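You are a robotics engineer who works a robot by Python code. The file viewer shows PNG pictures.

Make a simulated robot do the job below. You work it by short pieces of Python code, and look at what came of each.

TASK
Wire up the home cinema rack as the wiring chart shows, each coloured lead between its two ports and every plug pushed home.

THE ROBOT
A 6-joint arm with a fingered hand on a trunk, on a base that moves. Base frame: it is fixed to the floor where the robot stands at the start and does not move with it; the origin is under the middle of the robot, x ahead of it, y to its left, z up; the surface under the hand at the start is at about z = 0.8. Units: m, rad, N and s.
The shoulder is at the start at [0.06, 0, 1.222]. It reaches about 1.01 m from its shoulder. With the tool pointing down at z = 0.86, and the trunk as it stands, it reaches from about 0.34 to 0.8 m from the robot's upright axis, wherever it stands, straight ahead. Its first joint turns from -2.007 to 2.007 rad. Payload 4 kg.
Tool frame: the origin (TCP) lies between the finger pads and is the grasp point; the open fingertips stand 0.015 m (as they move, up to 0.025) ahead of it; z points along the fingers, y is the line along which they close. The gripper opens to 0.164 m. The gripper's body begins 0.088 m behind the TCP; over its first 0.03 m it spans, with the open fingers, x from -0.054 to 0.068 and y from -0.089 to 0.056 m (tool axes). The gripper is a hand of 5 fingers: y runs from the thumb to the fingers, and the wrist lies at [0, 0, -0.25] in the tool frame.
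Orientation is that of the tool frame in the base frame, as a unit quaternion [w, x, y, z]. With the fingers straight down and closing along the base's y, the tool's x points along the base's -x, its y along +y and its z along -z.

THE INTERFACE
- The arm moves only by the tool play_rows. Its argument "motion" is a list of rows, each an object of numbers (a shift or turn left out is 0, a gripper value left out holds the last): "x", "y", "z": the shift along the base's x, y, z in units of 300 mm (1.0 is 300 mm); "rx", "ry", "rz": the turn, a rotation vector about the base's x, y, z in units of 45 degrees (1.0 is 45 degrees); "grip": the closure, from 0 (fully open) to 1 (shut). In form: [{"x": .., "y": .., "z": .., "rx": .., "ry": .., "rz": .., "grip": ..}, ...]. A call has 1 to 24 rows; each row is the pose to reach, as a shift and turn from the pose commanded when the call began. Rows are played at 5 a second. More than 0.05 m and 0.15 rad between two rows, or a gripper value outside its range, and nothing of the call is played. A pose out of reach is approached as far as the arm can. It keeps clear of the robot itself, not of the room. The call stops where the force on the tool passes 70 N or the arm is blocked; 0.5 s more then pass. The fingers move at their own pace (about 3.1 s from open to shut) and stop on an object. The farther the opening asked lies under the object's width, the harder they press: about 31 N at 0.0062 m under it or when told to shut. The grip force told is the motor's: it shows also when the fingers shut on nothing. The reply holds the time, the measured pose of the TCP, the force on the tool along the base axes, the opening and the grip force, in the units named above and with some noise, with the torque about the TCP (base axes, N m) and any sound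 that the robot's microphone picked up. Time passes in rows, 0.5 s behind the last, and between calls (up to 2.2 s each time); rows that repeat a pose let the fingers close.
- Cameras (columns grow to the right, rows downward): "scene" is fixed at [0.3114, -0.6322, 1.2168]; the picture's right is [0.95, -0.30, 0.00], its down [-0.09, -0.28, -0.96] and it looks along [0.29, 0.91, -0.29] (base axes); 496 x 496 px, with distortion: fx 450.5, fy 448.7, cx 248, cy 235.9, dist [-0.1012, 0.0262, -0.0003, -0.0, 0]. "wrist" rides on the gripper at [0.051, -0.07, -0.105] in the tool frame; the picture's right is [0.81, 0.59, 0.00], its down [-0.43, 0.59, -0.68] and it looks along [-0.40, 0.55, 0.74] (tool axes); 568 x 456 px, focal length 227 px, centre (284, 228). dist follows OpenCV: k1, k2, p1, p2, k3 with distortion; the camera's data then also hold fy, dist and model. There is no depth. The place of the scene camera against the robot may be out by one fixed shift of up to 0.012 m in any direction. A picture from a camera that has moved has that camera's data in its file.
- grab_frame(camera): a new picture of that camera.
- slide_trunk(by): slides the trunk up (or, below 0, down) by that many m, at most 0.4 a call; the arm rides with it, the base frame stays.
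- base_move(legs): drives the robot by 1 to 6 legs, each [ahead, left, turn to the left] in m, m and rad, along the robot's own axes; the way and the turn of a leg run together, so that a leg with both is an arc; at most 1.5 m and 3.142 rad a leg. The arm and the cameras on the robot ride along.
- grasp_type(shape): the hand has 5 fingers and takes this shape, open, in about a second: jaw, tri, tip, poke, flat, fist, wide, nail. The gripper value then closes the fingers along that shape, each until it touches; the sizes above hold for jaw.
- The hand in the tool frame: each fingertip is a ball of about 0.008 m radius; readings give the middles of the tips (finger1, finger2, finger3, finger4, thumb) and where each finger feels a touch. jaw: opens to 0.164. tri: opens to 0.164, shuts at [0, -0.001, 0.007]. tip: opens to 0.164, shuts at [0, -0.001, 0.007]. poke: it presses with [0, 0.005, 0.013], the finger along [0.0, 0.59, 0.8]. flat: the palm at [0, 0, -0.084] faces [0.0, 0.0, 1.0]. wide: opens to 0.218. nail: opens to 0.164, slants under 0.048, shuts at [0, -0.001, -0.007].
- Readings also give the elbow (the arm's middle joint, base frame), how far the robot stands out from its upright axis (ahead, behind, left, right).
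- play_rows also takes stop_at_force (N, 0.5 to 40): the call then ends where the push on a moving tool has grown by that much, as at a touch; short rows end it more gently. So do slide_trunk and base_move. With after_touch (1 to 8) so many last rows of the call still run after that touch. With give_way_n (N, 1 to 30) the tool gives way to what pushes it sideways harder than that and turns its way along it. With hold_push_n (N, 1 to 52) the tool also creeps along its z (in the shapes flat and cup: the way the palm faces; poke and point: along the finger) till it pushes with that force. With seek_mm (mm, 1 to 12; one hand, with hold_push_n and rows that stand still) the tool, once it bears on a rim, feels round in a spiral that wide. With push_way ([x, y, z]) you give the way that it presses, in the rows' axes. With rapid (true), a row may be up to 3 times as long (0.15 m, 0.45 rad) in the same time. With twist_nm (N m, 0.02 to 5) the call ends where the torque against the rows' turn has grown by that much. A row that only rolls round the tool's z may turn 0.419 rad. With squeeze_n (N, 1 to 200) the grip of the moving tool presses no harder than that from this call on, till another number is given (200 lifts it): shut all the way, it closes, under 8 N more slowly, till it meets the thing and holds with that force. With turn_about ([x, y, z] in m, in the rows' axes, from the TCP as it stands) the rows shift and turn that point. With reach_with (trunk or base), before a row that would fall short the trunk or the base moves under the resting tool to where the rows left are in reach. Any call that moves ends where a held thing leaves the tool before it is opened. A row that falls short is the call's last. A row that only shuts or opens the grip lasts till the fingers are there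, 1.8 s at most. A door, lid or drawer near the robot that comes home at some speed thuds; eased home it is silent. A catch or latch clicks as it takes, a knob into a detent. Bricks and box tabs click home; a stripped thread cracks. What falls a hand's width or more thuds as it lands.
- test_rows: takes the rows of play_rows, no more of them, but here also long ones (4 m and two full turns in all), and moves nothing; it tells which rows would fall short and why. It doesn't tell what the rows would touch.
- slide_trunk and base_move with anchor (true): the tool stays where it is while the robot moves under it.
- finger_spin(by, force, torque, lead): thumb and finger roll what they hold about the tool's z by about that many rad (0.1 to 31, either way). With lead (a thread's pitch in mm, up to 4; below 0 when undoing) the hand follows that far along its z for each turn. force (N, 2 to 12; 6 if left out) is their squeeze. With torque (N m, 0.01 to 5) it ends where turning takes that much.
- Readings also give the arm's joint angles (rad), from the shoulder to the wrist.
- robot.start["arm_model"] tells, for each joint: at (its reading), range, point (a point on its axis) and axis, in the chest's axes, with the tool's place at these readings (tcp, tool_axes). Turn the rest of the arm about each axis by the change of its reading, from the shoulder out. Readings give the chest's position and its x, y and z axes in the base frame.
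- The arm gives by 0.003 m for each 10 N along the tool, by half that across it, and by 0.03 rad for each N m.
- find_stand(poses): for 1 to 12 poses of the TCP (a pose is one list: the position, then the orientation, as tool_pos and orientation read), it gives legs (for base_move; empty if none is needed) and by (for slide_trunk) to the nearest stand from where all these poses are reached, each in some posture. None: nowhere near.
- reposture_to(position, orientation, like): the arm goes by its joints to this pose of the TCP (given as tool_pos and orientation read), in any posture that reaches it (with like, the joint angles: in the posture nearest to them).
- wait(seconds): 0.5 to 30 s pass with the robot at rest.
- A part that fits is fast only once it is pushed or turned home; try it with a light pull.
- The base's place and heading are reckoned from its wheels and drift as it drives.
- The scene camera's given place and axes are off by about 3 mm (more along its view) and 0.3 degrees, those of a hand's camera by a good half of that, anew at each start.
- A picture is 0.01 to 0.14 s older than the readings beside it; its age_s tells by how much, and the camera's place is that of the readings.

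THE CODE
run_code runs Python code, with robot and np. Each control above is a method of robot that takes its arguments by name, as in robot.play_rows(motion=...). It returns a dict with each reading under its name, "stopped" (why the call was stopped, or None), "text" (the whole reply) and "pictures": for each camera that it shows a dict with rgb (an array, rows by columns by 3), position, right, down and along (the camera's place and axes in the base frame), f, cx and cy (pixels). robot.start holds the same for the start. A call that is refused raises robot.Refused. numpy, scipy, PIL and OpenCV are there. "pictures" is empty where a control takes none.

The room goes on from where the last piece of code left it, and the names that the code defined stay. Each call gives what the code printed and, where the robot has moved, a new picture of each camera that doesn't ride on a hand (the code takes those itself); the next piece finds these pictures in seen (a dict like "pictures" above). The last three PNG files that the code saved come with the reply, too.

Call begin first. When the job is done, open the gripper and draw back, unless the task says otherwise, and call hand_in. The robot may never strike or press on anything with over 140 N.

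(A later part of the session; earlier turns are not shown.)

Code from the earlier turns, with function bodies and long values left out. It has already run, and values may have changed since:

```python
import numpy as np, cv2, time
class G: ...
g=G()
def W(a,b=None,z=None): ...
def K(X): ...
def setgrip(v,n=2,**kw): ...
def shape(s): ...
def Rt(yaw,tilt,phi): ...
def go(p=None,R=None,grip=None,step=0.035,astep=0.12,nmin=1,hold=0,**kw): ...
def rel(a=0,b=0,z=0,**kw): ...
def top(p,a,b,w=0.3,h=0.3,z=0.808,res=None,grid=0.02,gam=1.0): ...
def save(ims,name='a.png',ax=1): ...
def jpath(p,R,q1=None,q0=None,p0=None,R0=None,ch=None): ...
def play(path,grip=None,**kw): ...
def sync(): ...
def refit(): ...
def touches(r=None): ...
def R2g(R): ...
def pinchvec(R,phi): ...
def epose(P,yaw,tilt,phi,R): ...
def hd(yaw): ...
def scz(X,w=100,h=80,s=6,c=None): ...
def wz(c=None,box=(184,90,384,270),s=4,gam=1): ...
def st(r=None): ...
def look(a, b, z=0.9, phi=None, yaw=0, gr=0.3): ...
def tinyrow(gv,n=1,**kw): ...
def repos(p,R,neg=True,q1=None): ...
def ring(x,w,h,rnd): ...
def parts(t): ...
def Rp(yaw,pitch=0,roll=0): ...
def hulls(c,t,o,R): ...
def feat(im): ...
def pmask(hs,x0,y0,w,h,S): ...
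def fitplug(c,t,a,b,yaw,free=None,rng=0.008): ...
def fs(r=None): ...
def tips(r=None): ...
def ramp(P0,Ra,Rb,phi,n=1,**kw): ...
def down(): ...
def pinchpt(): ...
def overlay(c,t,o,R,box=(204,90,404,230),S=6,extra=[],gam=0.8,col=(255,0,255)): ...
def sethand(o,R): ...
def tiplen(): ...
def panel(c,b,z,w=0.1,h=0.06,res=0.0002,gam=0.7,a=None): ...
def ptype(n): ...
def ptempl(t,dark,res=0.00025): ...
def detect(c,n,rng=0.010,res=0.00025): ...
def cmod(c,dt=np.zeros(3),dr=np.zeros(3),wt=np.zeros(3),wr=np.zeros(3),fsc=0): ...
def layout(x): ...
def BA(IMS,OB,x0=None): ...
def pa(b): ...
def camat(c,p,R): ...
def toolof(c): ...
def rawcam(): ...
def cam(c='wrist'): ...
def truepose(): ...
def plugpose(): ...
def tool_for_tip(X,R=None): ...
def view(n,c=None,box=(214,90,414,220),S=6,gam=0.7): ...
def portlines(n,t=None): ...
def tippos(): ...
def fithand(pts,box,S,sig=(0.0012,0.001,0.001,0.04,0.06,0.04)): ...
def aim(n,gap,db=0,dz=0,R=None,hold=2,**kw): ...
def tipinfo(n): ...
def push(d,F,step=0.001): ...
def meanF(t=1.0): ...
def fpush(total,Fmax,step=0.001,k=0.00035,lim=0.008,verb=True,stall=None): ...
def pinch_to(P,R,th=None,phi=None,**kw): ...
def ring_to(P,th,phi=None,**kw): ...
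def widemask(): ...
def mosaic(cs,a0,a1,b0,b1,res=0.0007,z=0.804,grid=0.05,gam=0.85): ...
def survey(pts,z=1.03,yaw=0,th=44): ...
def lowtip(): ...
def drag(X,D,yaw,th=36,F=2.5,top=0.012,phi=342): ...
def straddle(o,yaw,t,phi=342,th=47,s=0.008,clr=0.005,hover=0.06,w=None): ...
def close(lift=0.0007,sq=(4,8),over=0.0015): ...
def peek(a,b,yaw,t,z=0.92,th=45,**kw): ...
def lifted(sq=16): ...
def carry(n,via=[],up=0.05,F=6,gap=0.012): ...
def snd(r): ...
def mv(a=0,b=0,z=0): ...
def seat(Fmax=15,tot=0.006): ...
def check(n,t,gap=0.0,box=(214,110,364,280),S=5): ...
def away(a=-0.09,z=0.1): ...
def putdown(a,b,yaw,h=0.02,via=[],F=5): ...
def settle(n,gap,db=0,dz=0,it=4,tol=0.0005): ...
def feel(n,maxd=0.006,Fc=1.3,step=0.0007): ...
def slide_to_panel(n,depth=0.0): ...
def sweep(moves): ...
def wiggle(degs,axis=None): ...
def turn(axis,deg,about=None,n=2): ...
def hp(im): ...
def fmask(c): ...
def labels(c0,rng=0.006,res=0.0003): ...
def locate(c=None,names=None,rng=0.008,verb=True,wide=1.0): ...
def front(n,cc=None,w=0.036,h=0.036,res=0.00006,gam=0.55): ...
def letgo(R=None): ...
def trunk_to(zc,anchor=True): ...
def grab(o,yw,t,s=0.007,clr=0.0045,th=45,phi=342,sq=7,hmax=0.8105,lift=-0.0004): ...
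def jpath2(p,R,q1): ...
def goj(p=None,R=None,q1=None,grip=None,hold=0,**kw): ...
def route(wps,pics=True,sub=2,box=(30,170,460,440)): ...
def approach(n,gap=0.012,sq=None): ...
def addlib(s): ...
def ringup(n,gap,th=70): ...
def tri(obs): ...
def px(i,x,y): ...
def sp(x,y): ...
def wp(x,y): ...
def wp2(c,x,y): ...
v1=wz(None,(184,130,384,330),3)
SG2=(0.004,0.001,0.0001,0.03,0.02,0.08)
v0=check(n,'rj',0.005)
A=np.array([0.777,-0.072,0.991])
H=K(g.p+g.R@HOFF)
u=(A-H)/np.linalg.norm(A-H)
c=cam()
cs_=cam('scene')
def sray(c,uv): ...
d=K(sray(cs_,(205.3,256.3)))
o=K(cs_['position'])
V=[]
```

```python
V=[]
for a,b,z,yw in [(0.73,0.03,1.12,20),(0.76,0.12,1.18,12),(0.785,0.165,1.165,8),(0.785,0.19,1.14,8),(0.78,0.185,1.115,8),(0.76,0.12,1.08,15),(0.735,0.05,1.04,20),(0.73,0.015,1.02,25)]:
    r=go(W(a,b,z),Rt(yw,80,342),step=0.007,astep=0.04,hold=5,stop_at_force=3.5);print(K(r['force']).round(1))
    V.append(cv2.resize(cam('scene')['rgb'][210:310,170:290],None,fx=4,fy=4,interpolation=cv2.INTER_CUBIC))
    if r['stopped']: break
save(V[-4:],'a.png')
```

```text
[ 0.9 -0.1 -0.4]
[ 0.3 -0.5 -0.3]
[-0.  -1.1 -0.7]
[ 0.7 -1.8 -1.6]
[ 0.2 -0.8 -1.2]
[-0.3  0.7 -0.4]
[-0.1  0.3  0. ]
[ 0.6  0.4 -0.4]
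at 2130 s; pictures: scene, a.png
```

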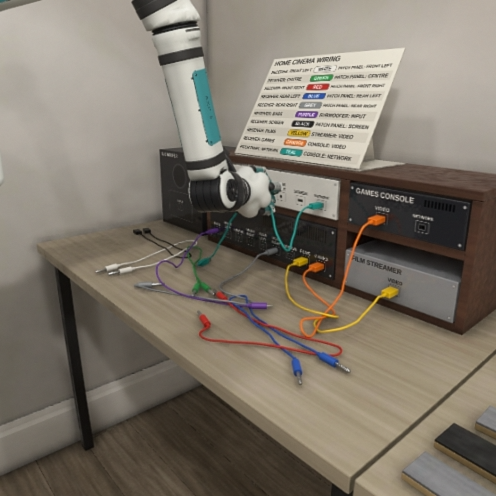

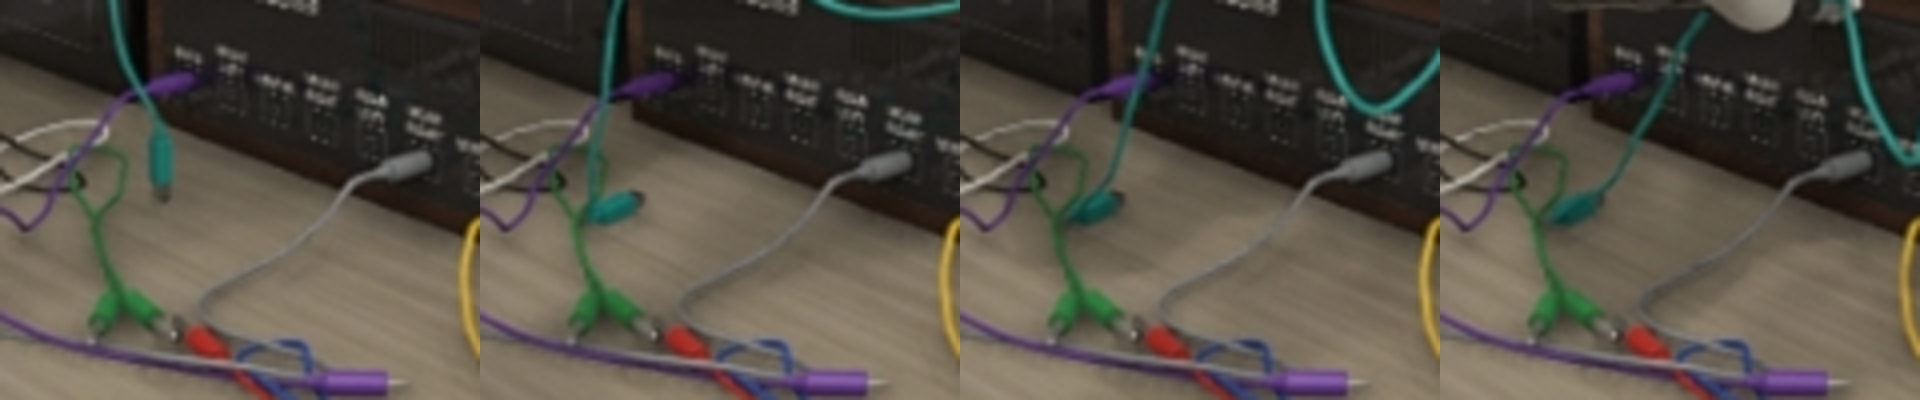

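```python
V=[]
for a,b,z,yw in [(0.76,-0.02,1.05,0),(0.775,-0.055,1.06,-15),(0.775,-0.075,1.06,-20)]:
    r=go(W(a,b,z),Rt(yw,80,342),step=0.007,astep=0.05,hold=4,stop_at_force=3);print(K(r['force']).round(1))
    V.append(cv2.resize(cam('scene')['rgb'][210:310,170:290],None,fx=5,fy=5,interpolation=cv2.INTER_CUBIC))
    if r['stopped']: break
save(V[-3:],'a.png');c=cam();save(top(c,0.68,0.15,w=0.24,h=0.24,res=0.0004),'b.png')
```

```text
[-0.3 -0.7 -0.4]
[ 0.3 -0.3  0. ]
[ 0.4 -0.1  0.1]
at 2137 s; pictures: scene, a.png, b.png
```

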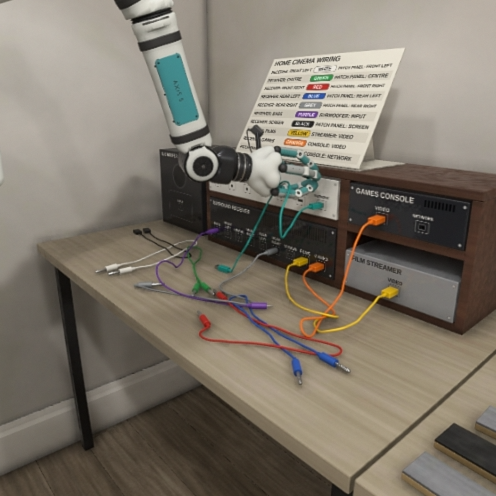

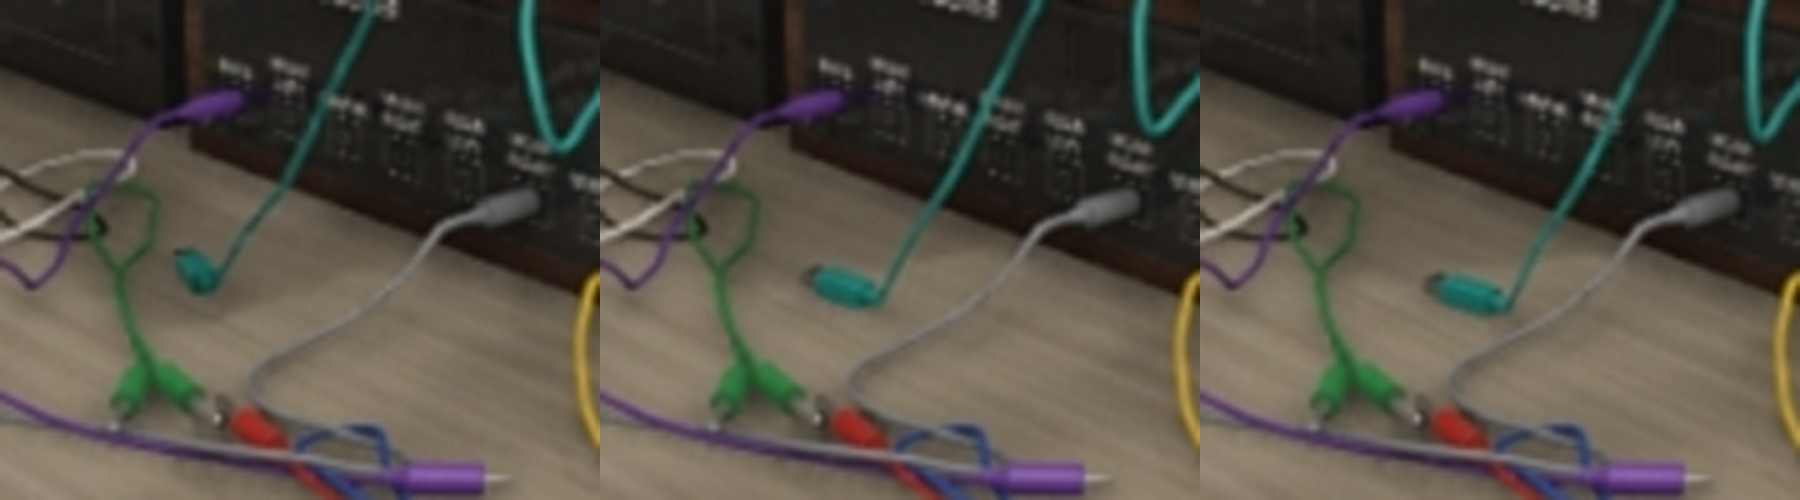

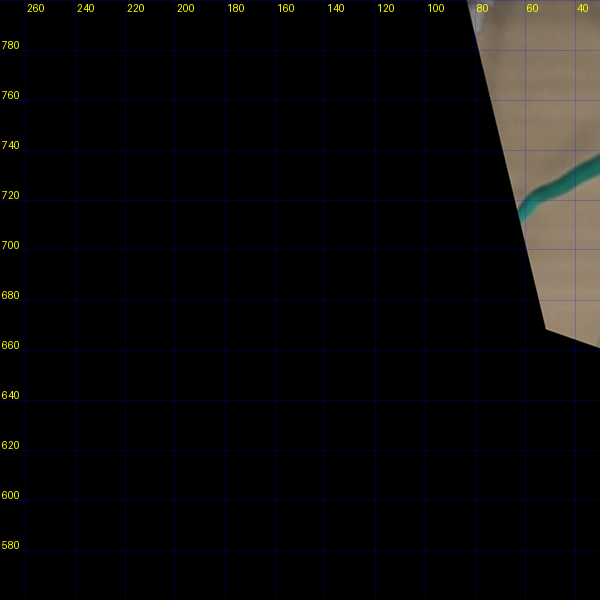

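```python
go(W(0.72,-0.10,0.97),Rt(0,75,342),step=0.01,stop_at_force=3);go(W(0.70,-0.10,0.90),Rt(0,55,342),step=0.01,stop_at_force=3)
setgrip(R2g(0.055),5,squeeze_n=3);go(W(0.69,-0.10,0.885),Rt(0,25,342),step=0.01,astep=0.06,hold=5,stop_at_force=3);v0=wz(None,(84,60,484,420),1.6)
go(W(0.645,-0.09,0.97),Rt(0,25,342),step=0.01,hold=3,stop_at_force=3);v1=wz(None,(84,60,484,420),1.6);st();save([v0,v1],'a.png')
```

```text
Traceback (most recent call last):
  File "code174", line 2, in <module>
    setgrip(R2g(0.055),5,squeeze_n=3);go(W(0.69,-0.10,0.885),Rt(0,25,342),step=0.01,astep=0.06,hold=5,stop_at_force=3);v0=wz(None,(84,60,484,420),1.6)
                                      ~~^^^^^^^^^^^^^^^^^^^^^^^^^^^^^^^^^^^^^^^^^^^^^^^^^^^^^^^^^^^^^^^^^^^^^^^^^^^^^^
RuntimeError: path not ok {'err': np.float64(0.0062), 'jump': np.float64(0.67), 'marg': np.float64(0.0), 'sing': np.float64(0.07), 'q': array([ 0.17,  1.  ,  0.  ,  1.7 , -1.28, -0.07,  3.  ])}
at 2149 s; pictures: scene
```

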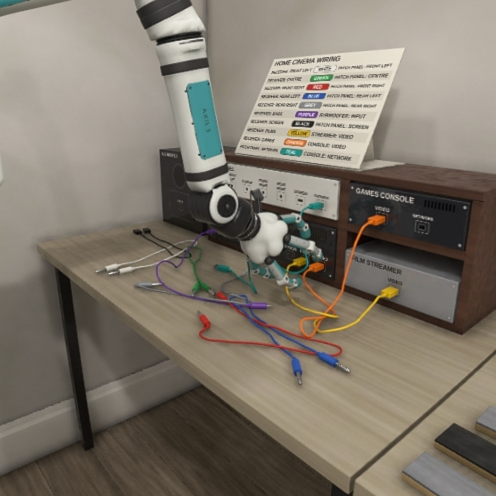

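```python
go(W(0.68,-0.10,0.885),Rt(-8,32,342),step=0.01,astep=0.06,hold=5,stop_at_force=3);v0=wz(None,(84,60,484,420),1.6)
go(W(0.615,-0.09,0.97),Rt(-8,30,342),step=0.01,hold=3,stop_at_force=3);v1=wz(None,(84,60,484,420),1.6);st();save([v0,v1],'a.png')
```

```text
t 2156.6 abz [ 0.6151 -0.0904  0.969 ] F [-0.1 -0.1  0.1] open 0.0936 gf 0.1 q [ 0.15  0.69  2.08  0.01 -0.14  1.85]
at 2157 s; pictures: scene, a.png
```

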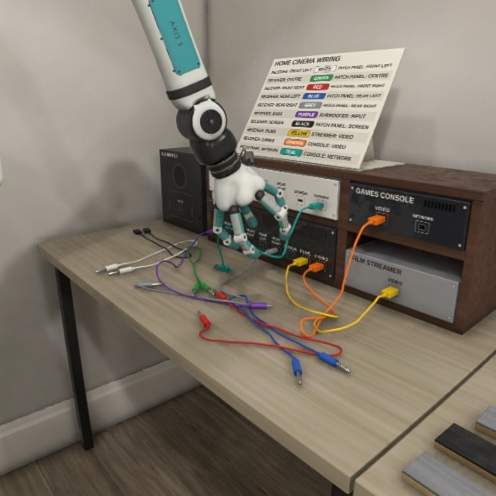

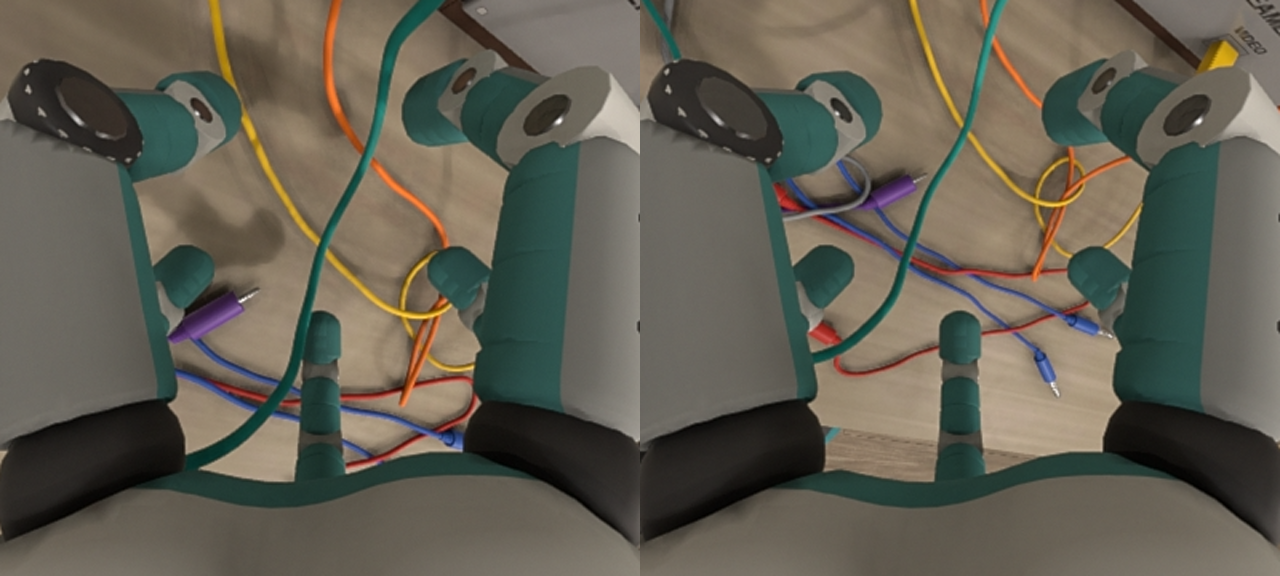

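```python
go(W(0.615,-0.08,0.93),step=0.01);setgrip(0,4,squeeze_n=200);shape('wide');play([(g.p,g.R)]*5);v0=wz(None,(84,60,484,420),1.6)
go(W(0.58,-0.08,0.99),step=0.01,hold=4,stop_at_force=3);c=cam();st();save([v0,wz(c,(0,0,568,456),1.6)],'a.png')
```

```text
t 2165.9 abz [ 0.5799 -0.08    0.9888] F [ 0.4 -0.2  0.4] open 0.2178 gf 0.1 q [ 0.14  0.59  2.21  0.04 -0.17  1.84]
at 2166 s; pictures: scene, a.png
```

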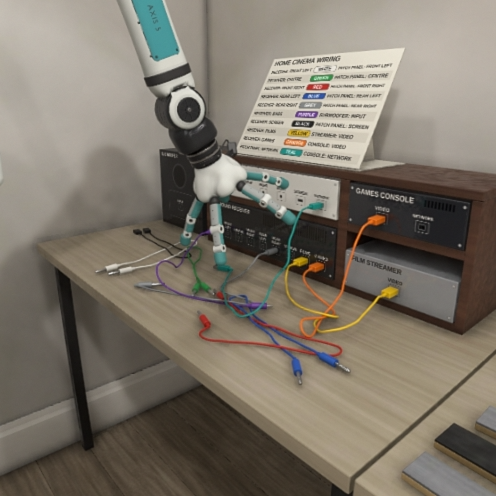

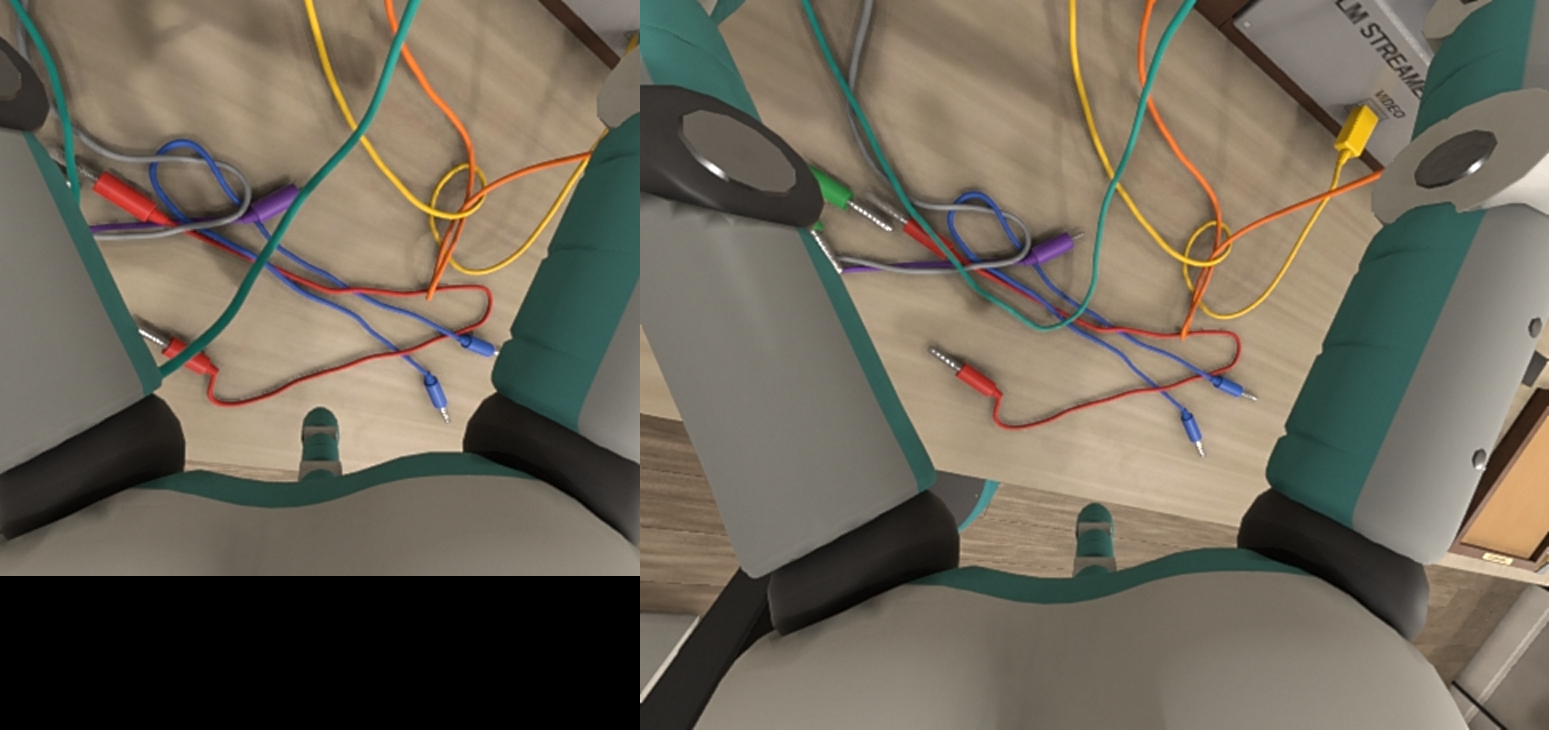

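```python
shape('jaw');setgrip(0.3,2,squeeze_n=200);goj(W(0.60,0.08,1.0),Rt(30,45,342))
o,yw=peek(0.68,0.14,100,'rj',z=0.93,th=40);st()
save([g.vis,top(g.c,0.67,0.12,w=0.2,h=0.2,z=0.806,res=0.00025)],'a.png')
```

```text
fit rj rear [0.6881 0.137  0.8065] yaw 105.8 q 0.08 {}
t 2173.9 abz [0.6792 0.1502 0.9295] F [-0.2  0.   0. ] open 0.1135 gf 0.0 q [ 0.    1.19  1.22 -2.33 -1.04  2.74]
at 2174 s; pictures: scene, a.png
```

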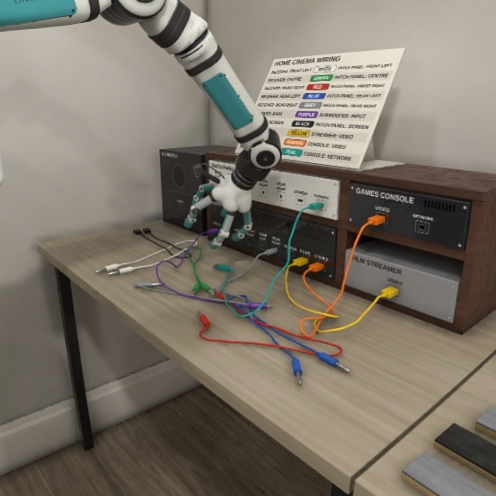

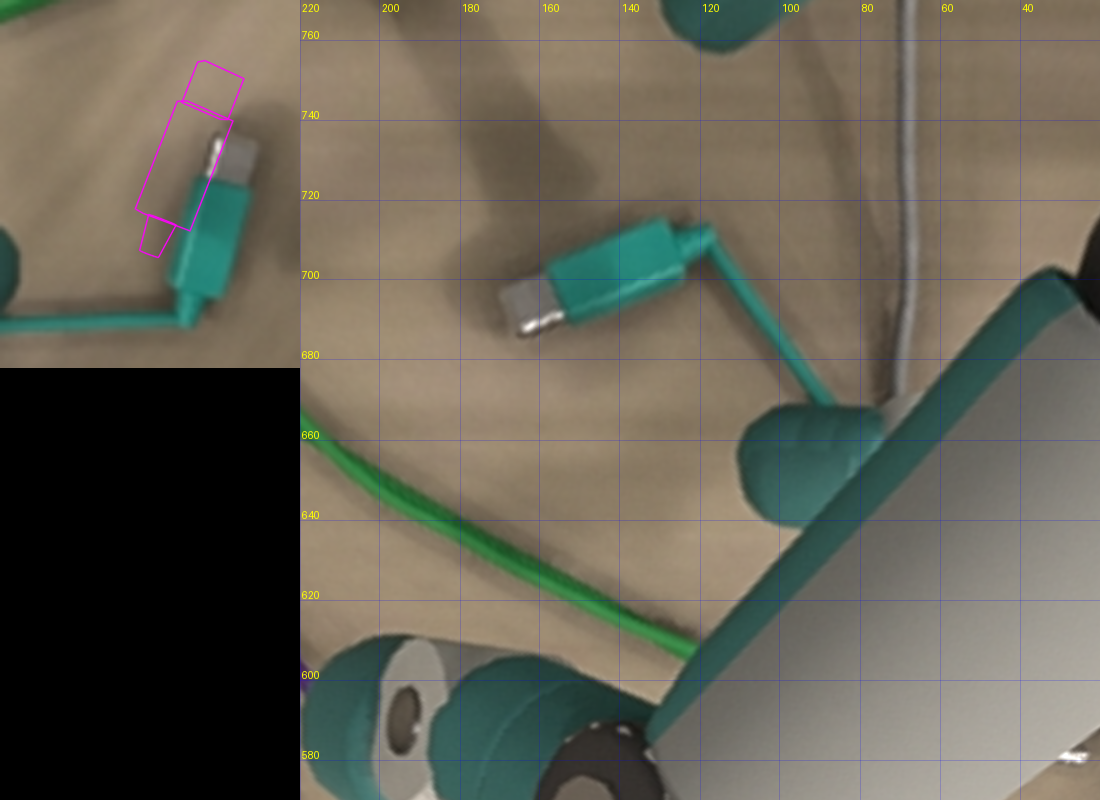

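```python
o,yw=fitplug(g.c,'rj',0.702,0.142,110)
addlib('''
def vgrab(m,hy,ph,Rq=0.028,sq=8,w=0.014):
    """three-fingertip pinch from above on the plug whose middle is m"""
    Rv=Rt(hy,0,ph);yv=Rv[:,1];p=np.array([m[0],m[1],TZ+0.015])+0.0955*Rq*yv;pu=np.array([p[0],p[1],max(g.p[2],0.96)])
    if g.p[2]<0.95: go(g.p+[0,0,0.96-g.p[2]])
    shape('tip');setgrip(R2g(Rq),2,squeeze_n=200)
    S=[q for q in iks(p,Rv) if q[5]>0];assert S,'no ik'
    q1=min([q for q in iks(pu,Rv) if q[5]>0],key=lambda q:np.abs(q-S[0]).sum())
    repos(pu,Rv,q1=q1);go(p+[0,0,0.04],hold=3);go(p+[0,0,0.03],hold=2);refit();go(p+[0,0,0.018],Rv,hold=1)
    go(p-[0,0,0.004],step=0.0015,stop_at_force=1.8);g.R=Rv;g.p=np.array([p[0],p[1],g.p[2]]);print('z %.4f'%g.p[2]);fs();g.v0=wz(None,(184,130,384,330),3)
    if g.p[2]>0.8185: print('TOO HIGH');return False
    Rc=(w+0.016)/1.809;go(g.p+[0,0,0.0006]-0.0955*(Rq-Rc)*yv,grip=R2g(Rc-0.001),hold=5,squeeze_n=2);setgrip(1.0,2,squeeze_n=4);setgrip(1.0,1,squeeze_n=sq);fs()
    g.z0=g.p[2];g.vph=ph;g.v1=wz(None,(184,130,384,330),3);return bool(g.last.get('touch'))
def vput(wps,h=0.008):
    rel(z=h,step=0.005)
    for a,b,yw,*z in wps: go(W(a,b,g.z0+(z[0] if z else h)),Rt(yw,0,g.vph),step=0.015,astep=0.1)
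    play([(g.p,g.R)]*2);fs();go(W(a,b,g.z0+0.0003),step=0.004,hold=2);setgrip(R2g(0.024),4,squeeze_n=2);rel(z=0.03,step=0.01);rel(z=0.07,hold=2);return cam()
''')
m=o+0.016*hd(yw)
if vgrab(m,93,180,Rq=0.029):
    c=vput([(0.69,0.175,50)]);save([g.v0,g.v1,top(c,0.68,0.15,w=0.2,h=0.2,res=0.00033)],'a.png')
else: save([g.v0],'a.png')
```

```text
fit rj rear [0.7074 0.1256 0.8065] yaw 110.4 q 0.86 {}
STOP: stopped in row 13: the force on the tool changed by as much as was asked; the commanded pose now lies on the row's line, as far along as the tool got
z 0.8172
op 0.0427 gf 0.1 R [116.  29.  29. 119.  29.] z [ -9.   6.   6. -12.   7.] ang [ -18.   54.  126. -163.  -89.] F [-0.8  0.2  1.4] {1: [19, 20, 16]}
op 0.0155 gf 5.5 R [101.  14.  16. 102.  15.] z [1. 6. 6. 1. 6.] ang [ -18.   57.  127. -161.  -90.] F [ 0.2 -0.   0.1] {1: [7, 6, 6], 2: [-10, 7, 7], 4: [1, -9, 6]}
op 0.0163 gf 5.8 R [95. 15. 16. 95. 15.] z [5. 6. 6. 5. 6.] ang [ -18.   54.  127. -162.  -90.] F [-0.1  0.1 -0.2] {1: [8, 5, 5], 2: [-9, 7, 6], 4: [-1, -9, 5]}
at 2205 s; pictures: scene, a.png
```

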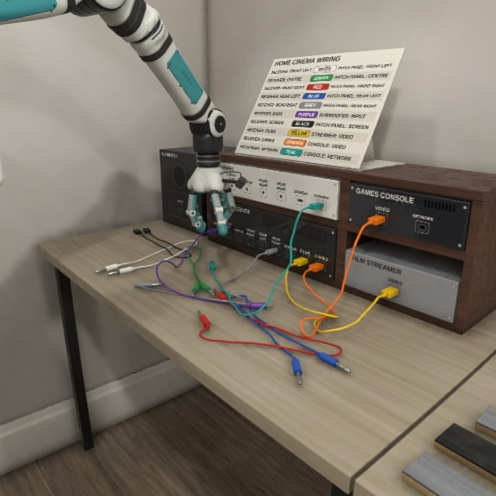

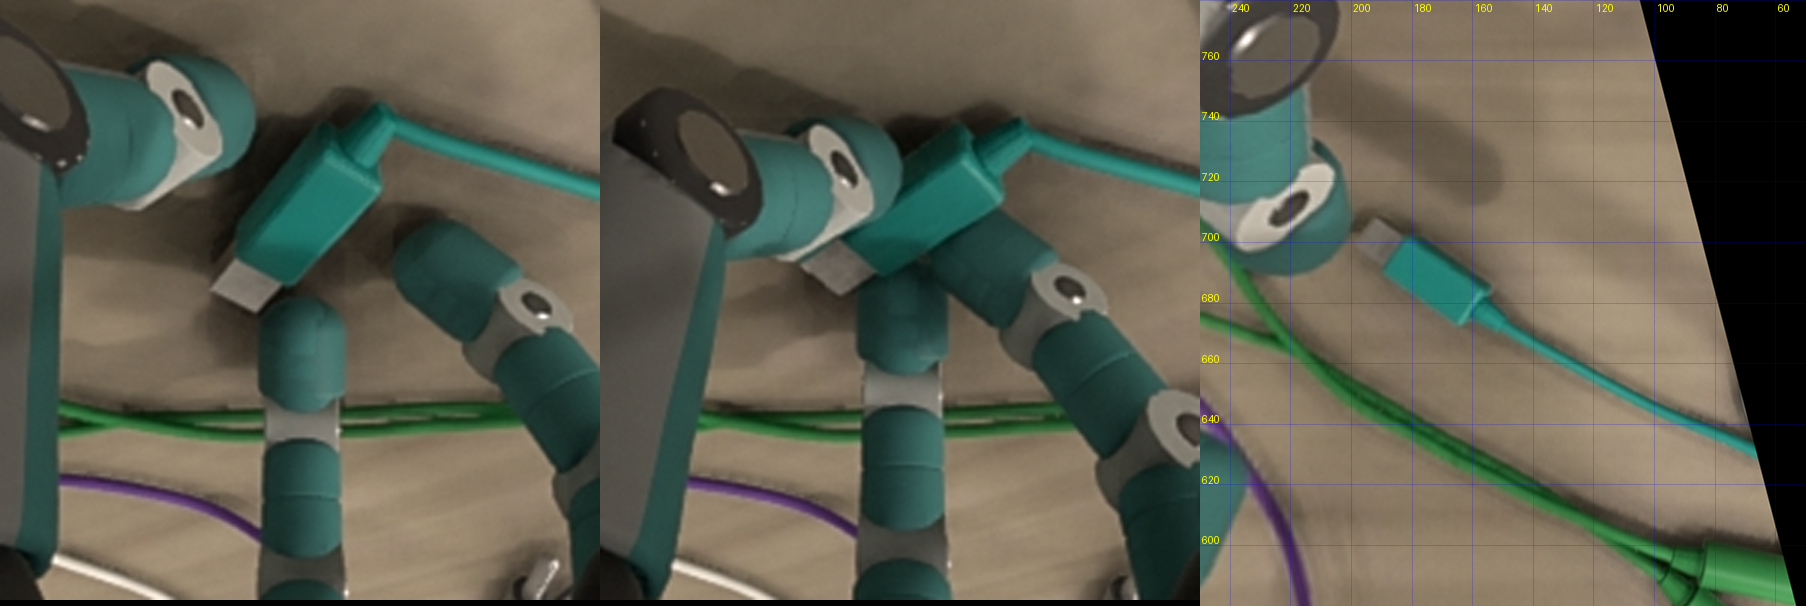

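```python
rel(a=-0.05,z=0.07);shape('jaw');setgrip(0.5,1,squeeze_n=200)
repos(W(0.63,0.15,1.0),Rt(55,45,270));st()
o,yw=peek(0.688,0.172,56,'rj',phi=270);v=g.vis
ok=grab(o,yw,'rj',sq=9,phi=270,s=0.008,clr=0.004,lift=0.0003);st();save([v,g.v0,g.v1],'a.png')
```

```text
t 2212.7 abz [0.63   0.1496 1.0002] F [ 0.2  0.6 -0.2] open 0.0818 gf 0.1 q [-0.02  0.75  1.98 -1.4  -0.62 -2.55]
fit rj rear [0.6777 0.1571 0.8065] yaw 55.3 q 0.84 {}
STOP: stopped in row 14: the force on the tool changed by as much as was asked; the commanded pose now lies on the row's line, as far along as the tool got
pinch height 0.8085
op 0.0485 gf 0.0 R [31. 32. 31. 32. 32.] z [6. 6. 7. 7. 6.] ang [ -18.   56.  127. -164.  -89.] F [-0.1  0.4  0.8] {}
op 0.0372 gf 2.1 R [25. 24. 23. 23. 25.] z [5. 5. 7. 5. 6.] ang [ -20.   50.  129. -164.  -90.] F [0.5 0.8 0.7] {1: [10, 21, 8], 2: [-9, 20, 6]}
op 0.0364 gf 2.1 R [25. 24. 23. 23. 24.] z [5. 5. 6. 5. 6.] ang [ -20.   50.  129. -164.  -89.] F [0.1 0.1 1.3] {1: [10, 22, 8], 2: [-9, 20, 7]}
op 0.0354 gf 4.2 R [22. 22. 22. 19. 23.] z [3. 4. 5. 4. 5.] ang [ -20.   50.  132. -161.  -89.] F [-0.1 -0.   0.3] {1: [7, 18, 5], 2: [-7, 16, 5]}
op 0.0319 gf 8.7 R [13. 17. 17. 12. 15.] z [-0.  2.  3.  0.  2.] ang [ -20.   39.  142. -159.  -91.] F [ 0.2 -0.1 -0.4] {1: [9, 11, 2], 2: [-8, 10, 4]}
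t 2239.5 abz [0.686  0.1697 0.8555] F [ 0.2 -0.1 -0.4] open 0.0319 gf 8.7 q [-0.06  1.19  1.59 -1.31 -0.62 -2.64]
  touch [None, [0.0093, 0.011, 0.0017], [-0.0078, 0.0102, 0.004], None, None]
at 2240 s; pictures: scene, a.png
```

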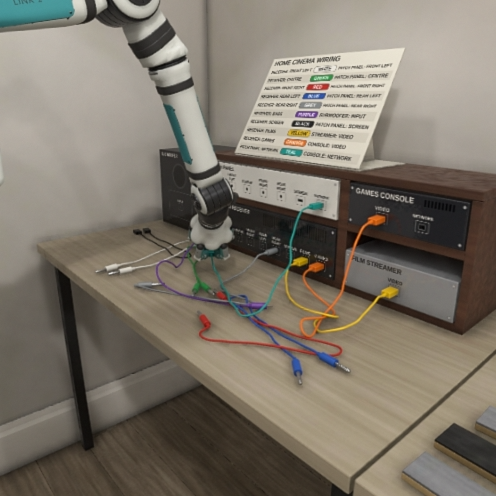

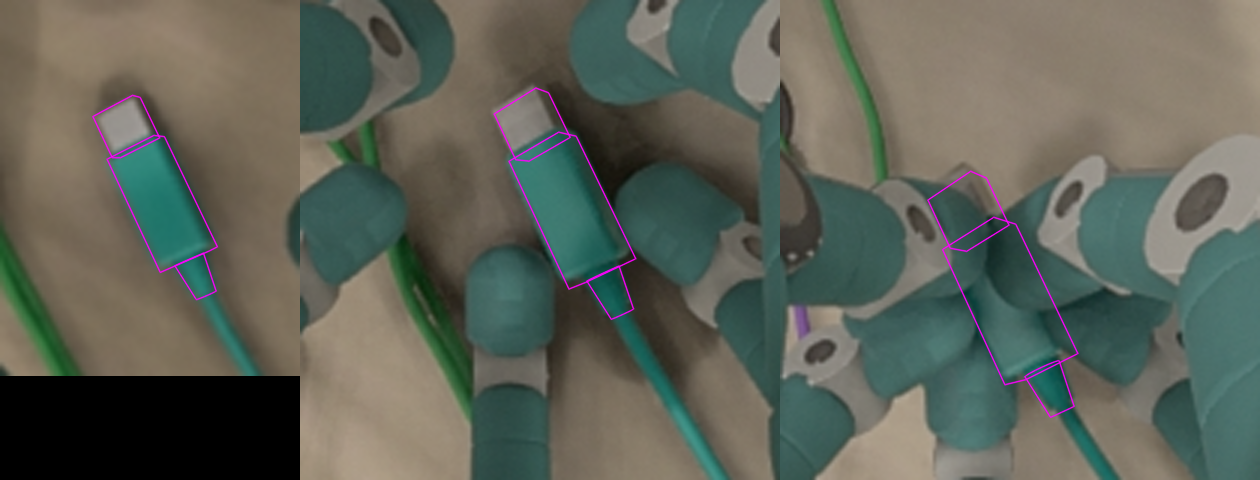

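```python
BX=bx();n='cNET'
if route([(0.60,0.16,1.02,55),(0.52,0.02,1.15,40),(0.52,-0.22,1.15,20),(0.60,-0.36,1.06,5)],pics=False):
    trunk_to(1.42);approach(n,0.010);fs()
```

```text
(0.6, 0.16, 1.02) F [-0.4 -0.8 -0.5] op 0.0319 [1, 2] 
(0.52, 0.02, 1.15) F [ 0.6 -0.4 -0.3] op 0.0319 [1, 2] 
(0.52, -0.22, 1.15) F [-0.   0.2 -0.1] op 0.0319 [1, 2] 
(0.6, -0.36, 1.06) F [-1.1  0.5 -0.3] op 0.0319 [1, 2] 
loc ['pSCREEN', 'cNET'] off [-0.1  1.8  0.3] rot [-5.4  3.6 -0.5] vs reading [ 0.1  0.9 -0.5] res 0.02
loc ['pSCREEN', 'cNET'] off [-1.2  1.2 -1.2] rot [-4.3  3.1 -1.5] vs reading [ 0.8  0.3 -0.3] res 0.02
tip rel. port mm [-11.1  -0.6  -1.5] yaw -0.5 pitch 0.0
t 2265.8 abz [ 0.7748 -0.3242  1.0033] F [ 0.2 -0.3 -0.4] open 0.0319 gf 9.2 q [ 0.53  1.29  1.2  -1.41 -0.37 -2.14]
  touch [None, [0.0082, 0.0105, 0.0014], [-0.0079, 0.0099, 0.0025], None, None]
op 0.0319 gf 9.2 R [13. 17. 17. 12. 15.] z [-0.  2.  3.  0.  2.] ang [ -20.   39.  141. -159.  -91.] F [ 0.2 -0.3 -0.4] {1: [8, 10, 1], 2: [-8, 10, 2]}
at 2266 s; pictures: scene, a.png
```

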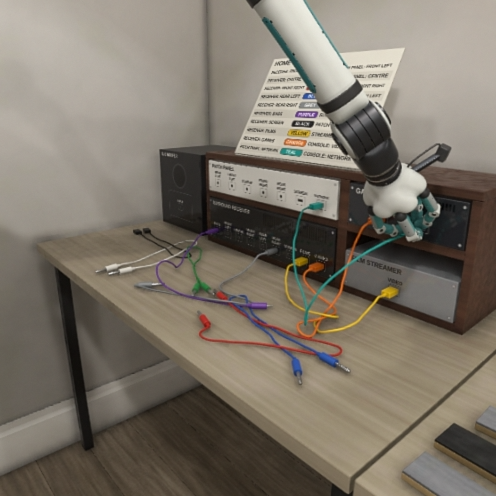

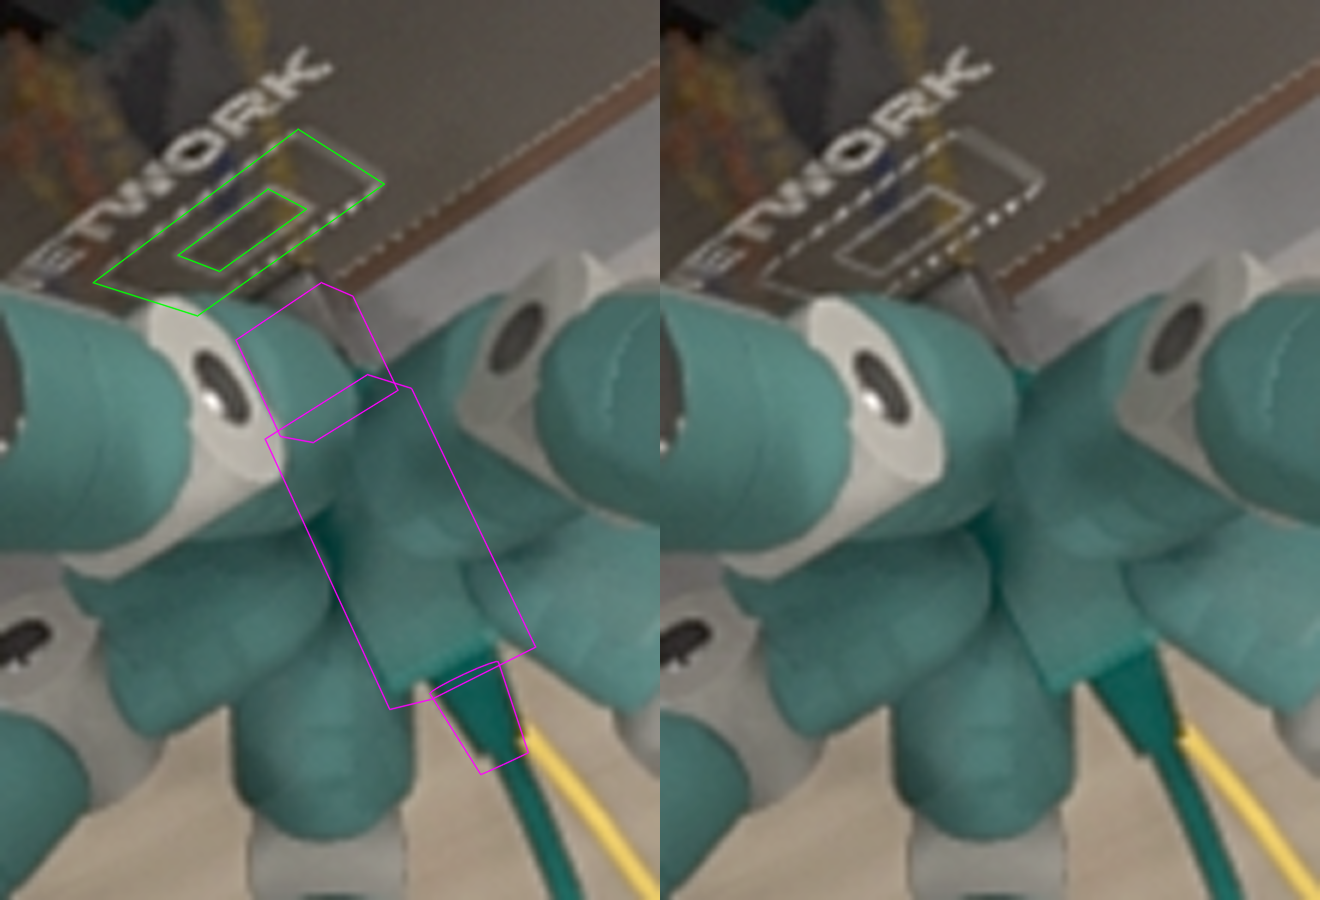

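```python
fithand([((.044,-.00585,.004),308,265),((0,.00675,.006),392,693),((-.010,0,0),502,745)],BX[:2],6,sig=SG2)
settle(n,0.004);d,F=feel(n);c=g.c
save([view(n,c,BX,6),wz(c,(244,140,294,200),15,0.8),front(n,gam=0.6)[:,50:550]],'a.png');fs()
```

```text
shift mm [ 1.8 -0.5  0. ] roll,down,left deg [ 0.2 -1.1  1.1] res [ 0.2  0.3 -0.6 -0.1  0.4 -0.2]
tip rel. port mm [-4.1  0.  -0.1] yaw -0.5 pitch -0.0
-2.7:-0.1/-0.2/-0.4 -2.0:-0.0/0.1/-0.2 -1.3:-0.3/-0.2/-0.1 -0.6:0.5/-0.1/-0.1 0.1:1.0/0.2/-0.1 0.8:2.9/-0.3/-0.3
loc ['cnet'] off [-2.4  1.7 -1.1] rot [-2.   2.9 -2.5] vs reading [-0.  -1.  -0.2] res 0.01
tip rel. port mm [ 0.1  1.1 -0.6] yaw -0.5 pitch -0.0
op 0.0316 gf 9.2 R [13. 17. 17. 12. 15.] z [-0.  2.  3.  0.  2.] ang [ -20.   40.  141. -159.  -91.] F [-2.9 -0.3 -0.3] {1: [8, 11, 3], 2: [-7, 10, 3]}
at 2279 s; pictures: scene, a.png
```

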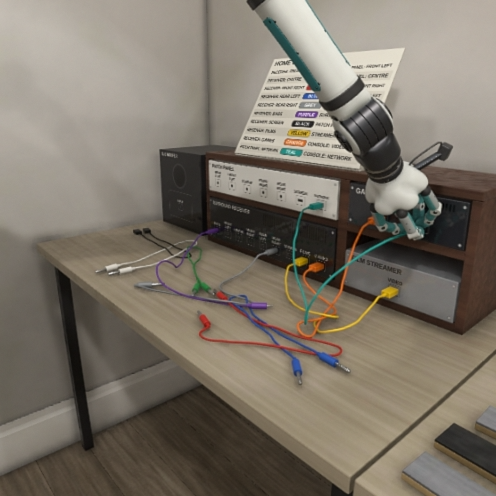

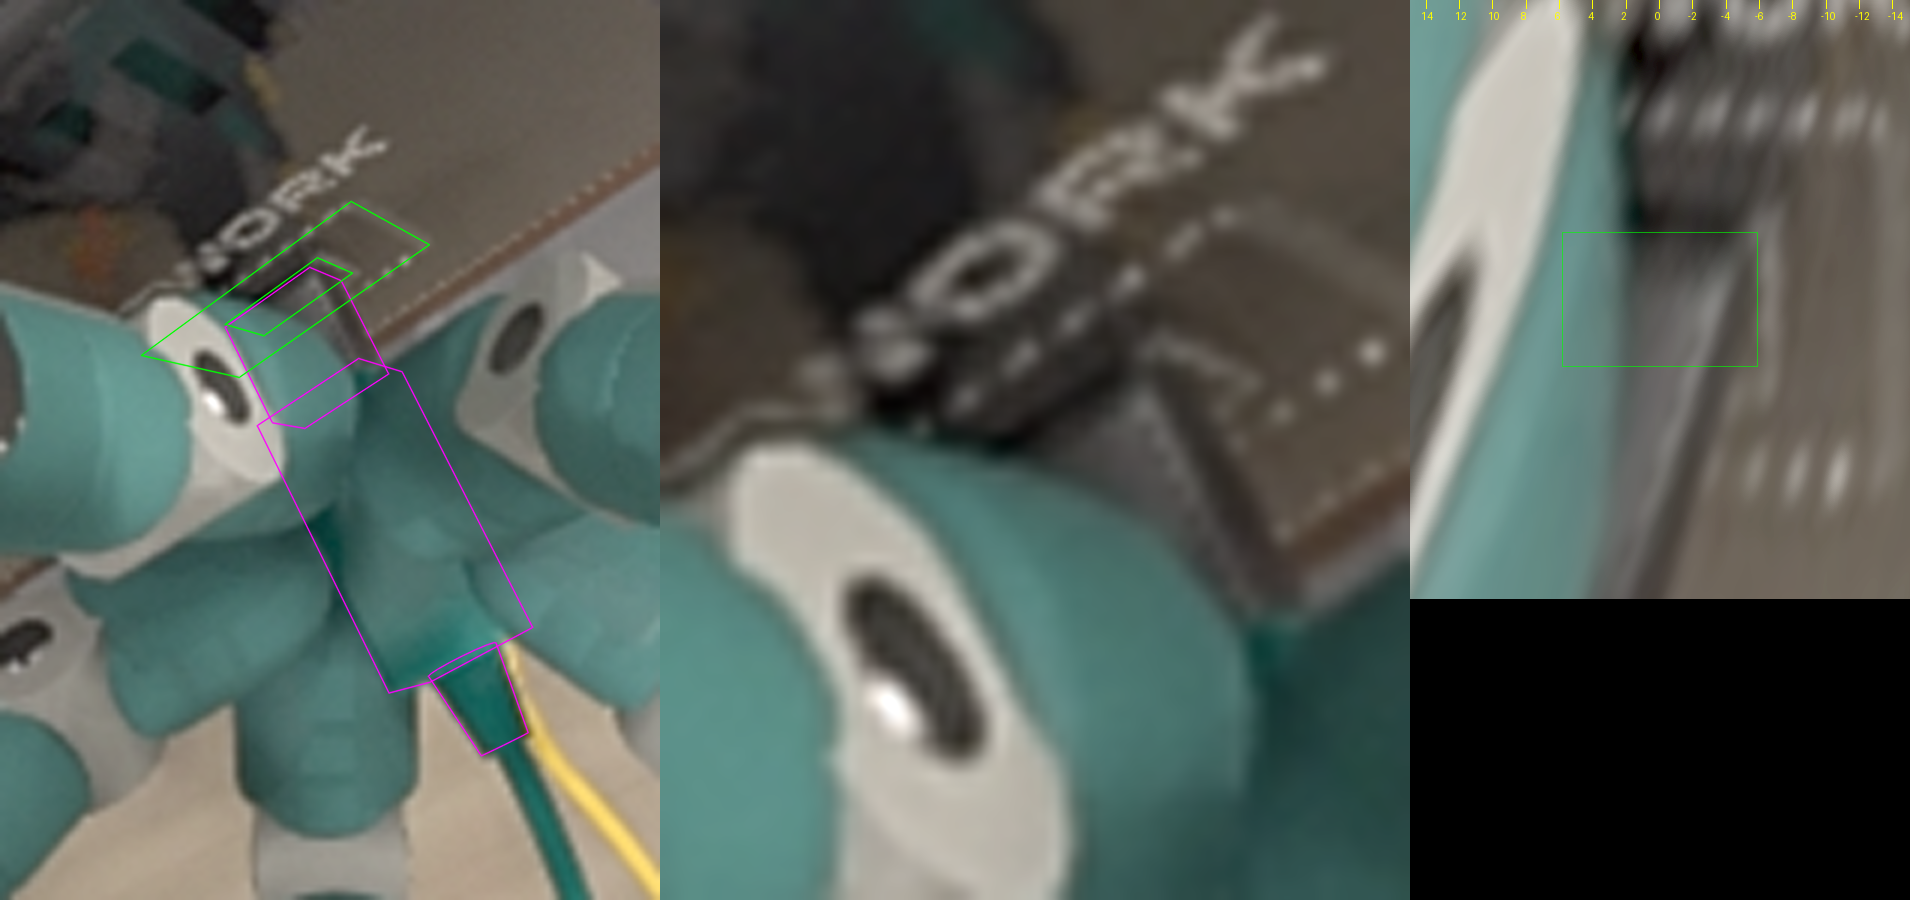

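```python
sweep([(-2.5,0,0),(0,-0.8,0.8),(1.5,0,0),(0.8,0,0)])
r,F,d=fpush(0.004,4.8,k=0.0003,lim=0.0015,step=0.0008)
c=cam();locate(c);tipinfo(n)
save([view(n,c,BX,6),wz(c,(244,140,294,200),15,0.8),front(n,gam=0.6)[:,50:550]],'a.png');fs()
```

```text
-2.5,+0.0,+0.0:-0.1/-0.1/0.1  +0.0,-0.8,+0.8:0.2/0.3/-0.2  +1.5,+0.0,+0.0:0.5/0.0/-0.2  +0.8,+0.0,+0.0:2.6/-0.1/-0.1
1:4.1/-0.4/-0.3 2:5.3/-0.5/-0.4 lat [-0.1  0. ]
loc ['pSCREEN', 'cnet'] off [-3.3  1.2 -0.5] rot [-2.3  3.6 -3.2] vs reading [-0.3 -0.2 -0.6] res 0.01
tip rel. port mm [ 0.7 -0.4  0.9] yaw -0.5 pitch -0.0
op 0.0314 gf 8.9 R [13. 19. 17. 12. 15.] z [-0.  4.  3.  0.  2.] ang [ -20.   41.  141. -159.  -91.] F [-5.3 -0.5 -0.4] {1: [8, 11, 3], 2: [-6, 12, 2]}
at 2290 s; pictures: scene, a.png
```

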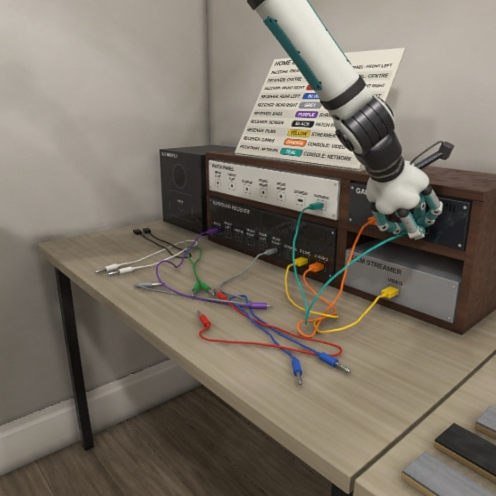

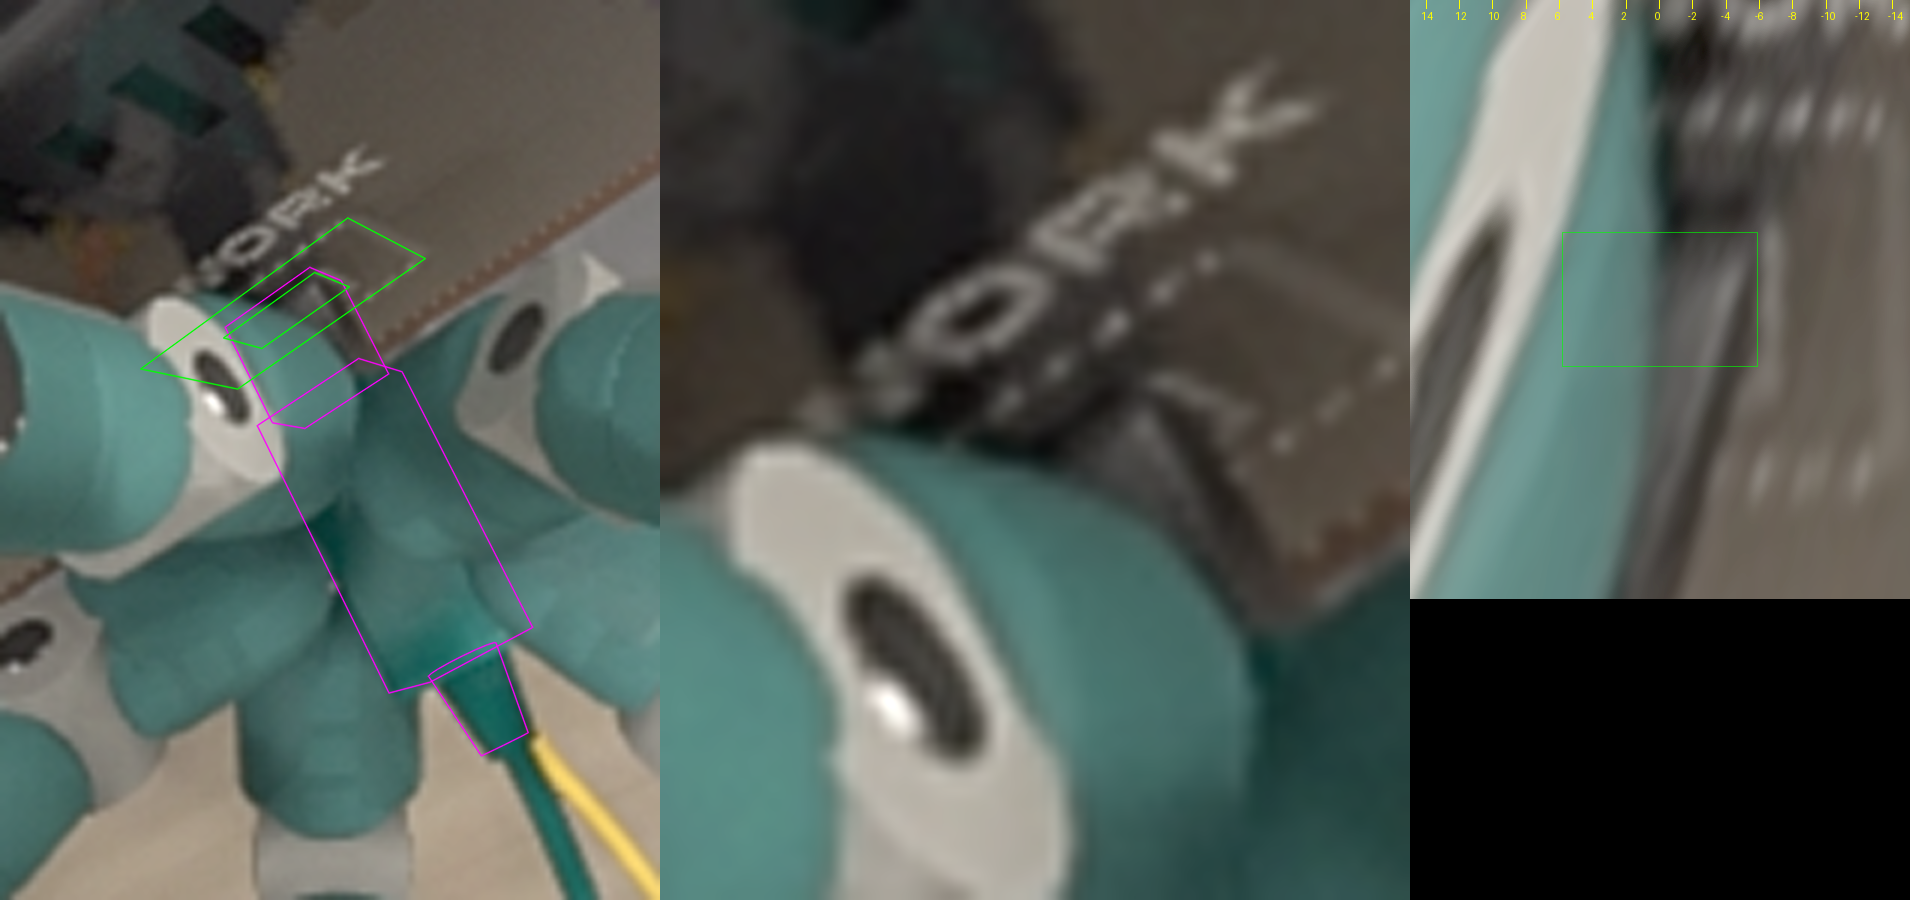

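```python
sweep([(-0.6,0,0)])
out=probe([(-0.8,0),(-1.6,0),(-0.8,1.3),(-0.8,-1.3),(0,1.3),(0,-1.3),(0.8,0),(0,0)],back=0.004);fs()
```

```text
-0.6,+0.0,+0.0:4.9/-0.2/-0.4
-0.8,+0.0: 3.6/-0.2/0.1  -1.6,+0.0: 3.8/-0.5/-0.1  -0.8,+1.3: 5.0/-0.7/0.0  -0.8,-1.3: 3.2/-0.1/-0.3  +0.0,+1.3: 4.4/-0.3/0.1  +0.0,-1.3: 3.7/-0.4/-0.5  +0.8,+0.0: 4.5/-0.4/-0.3  +0.0,+0.0: 4.0/-0.4/-0.0  
op 0.0314 gf 9.0 R [13. 17. 17. 12. 15.] z [-0.  3.  3.  0.  2.] ang [ -20.   40.  141. -159.  -91.] F [-4.  -0.4 -0. ] {1: [8, 11, 2], 2: [-7, 10, 4]}
at 2319 s; pictures: scene
```

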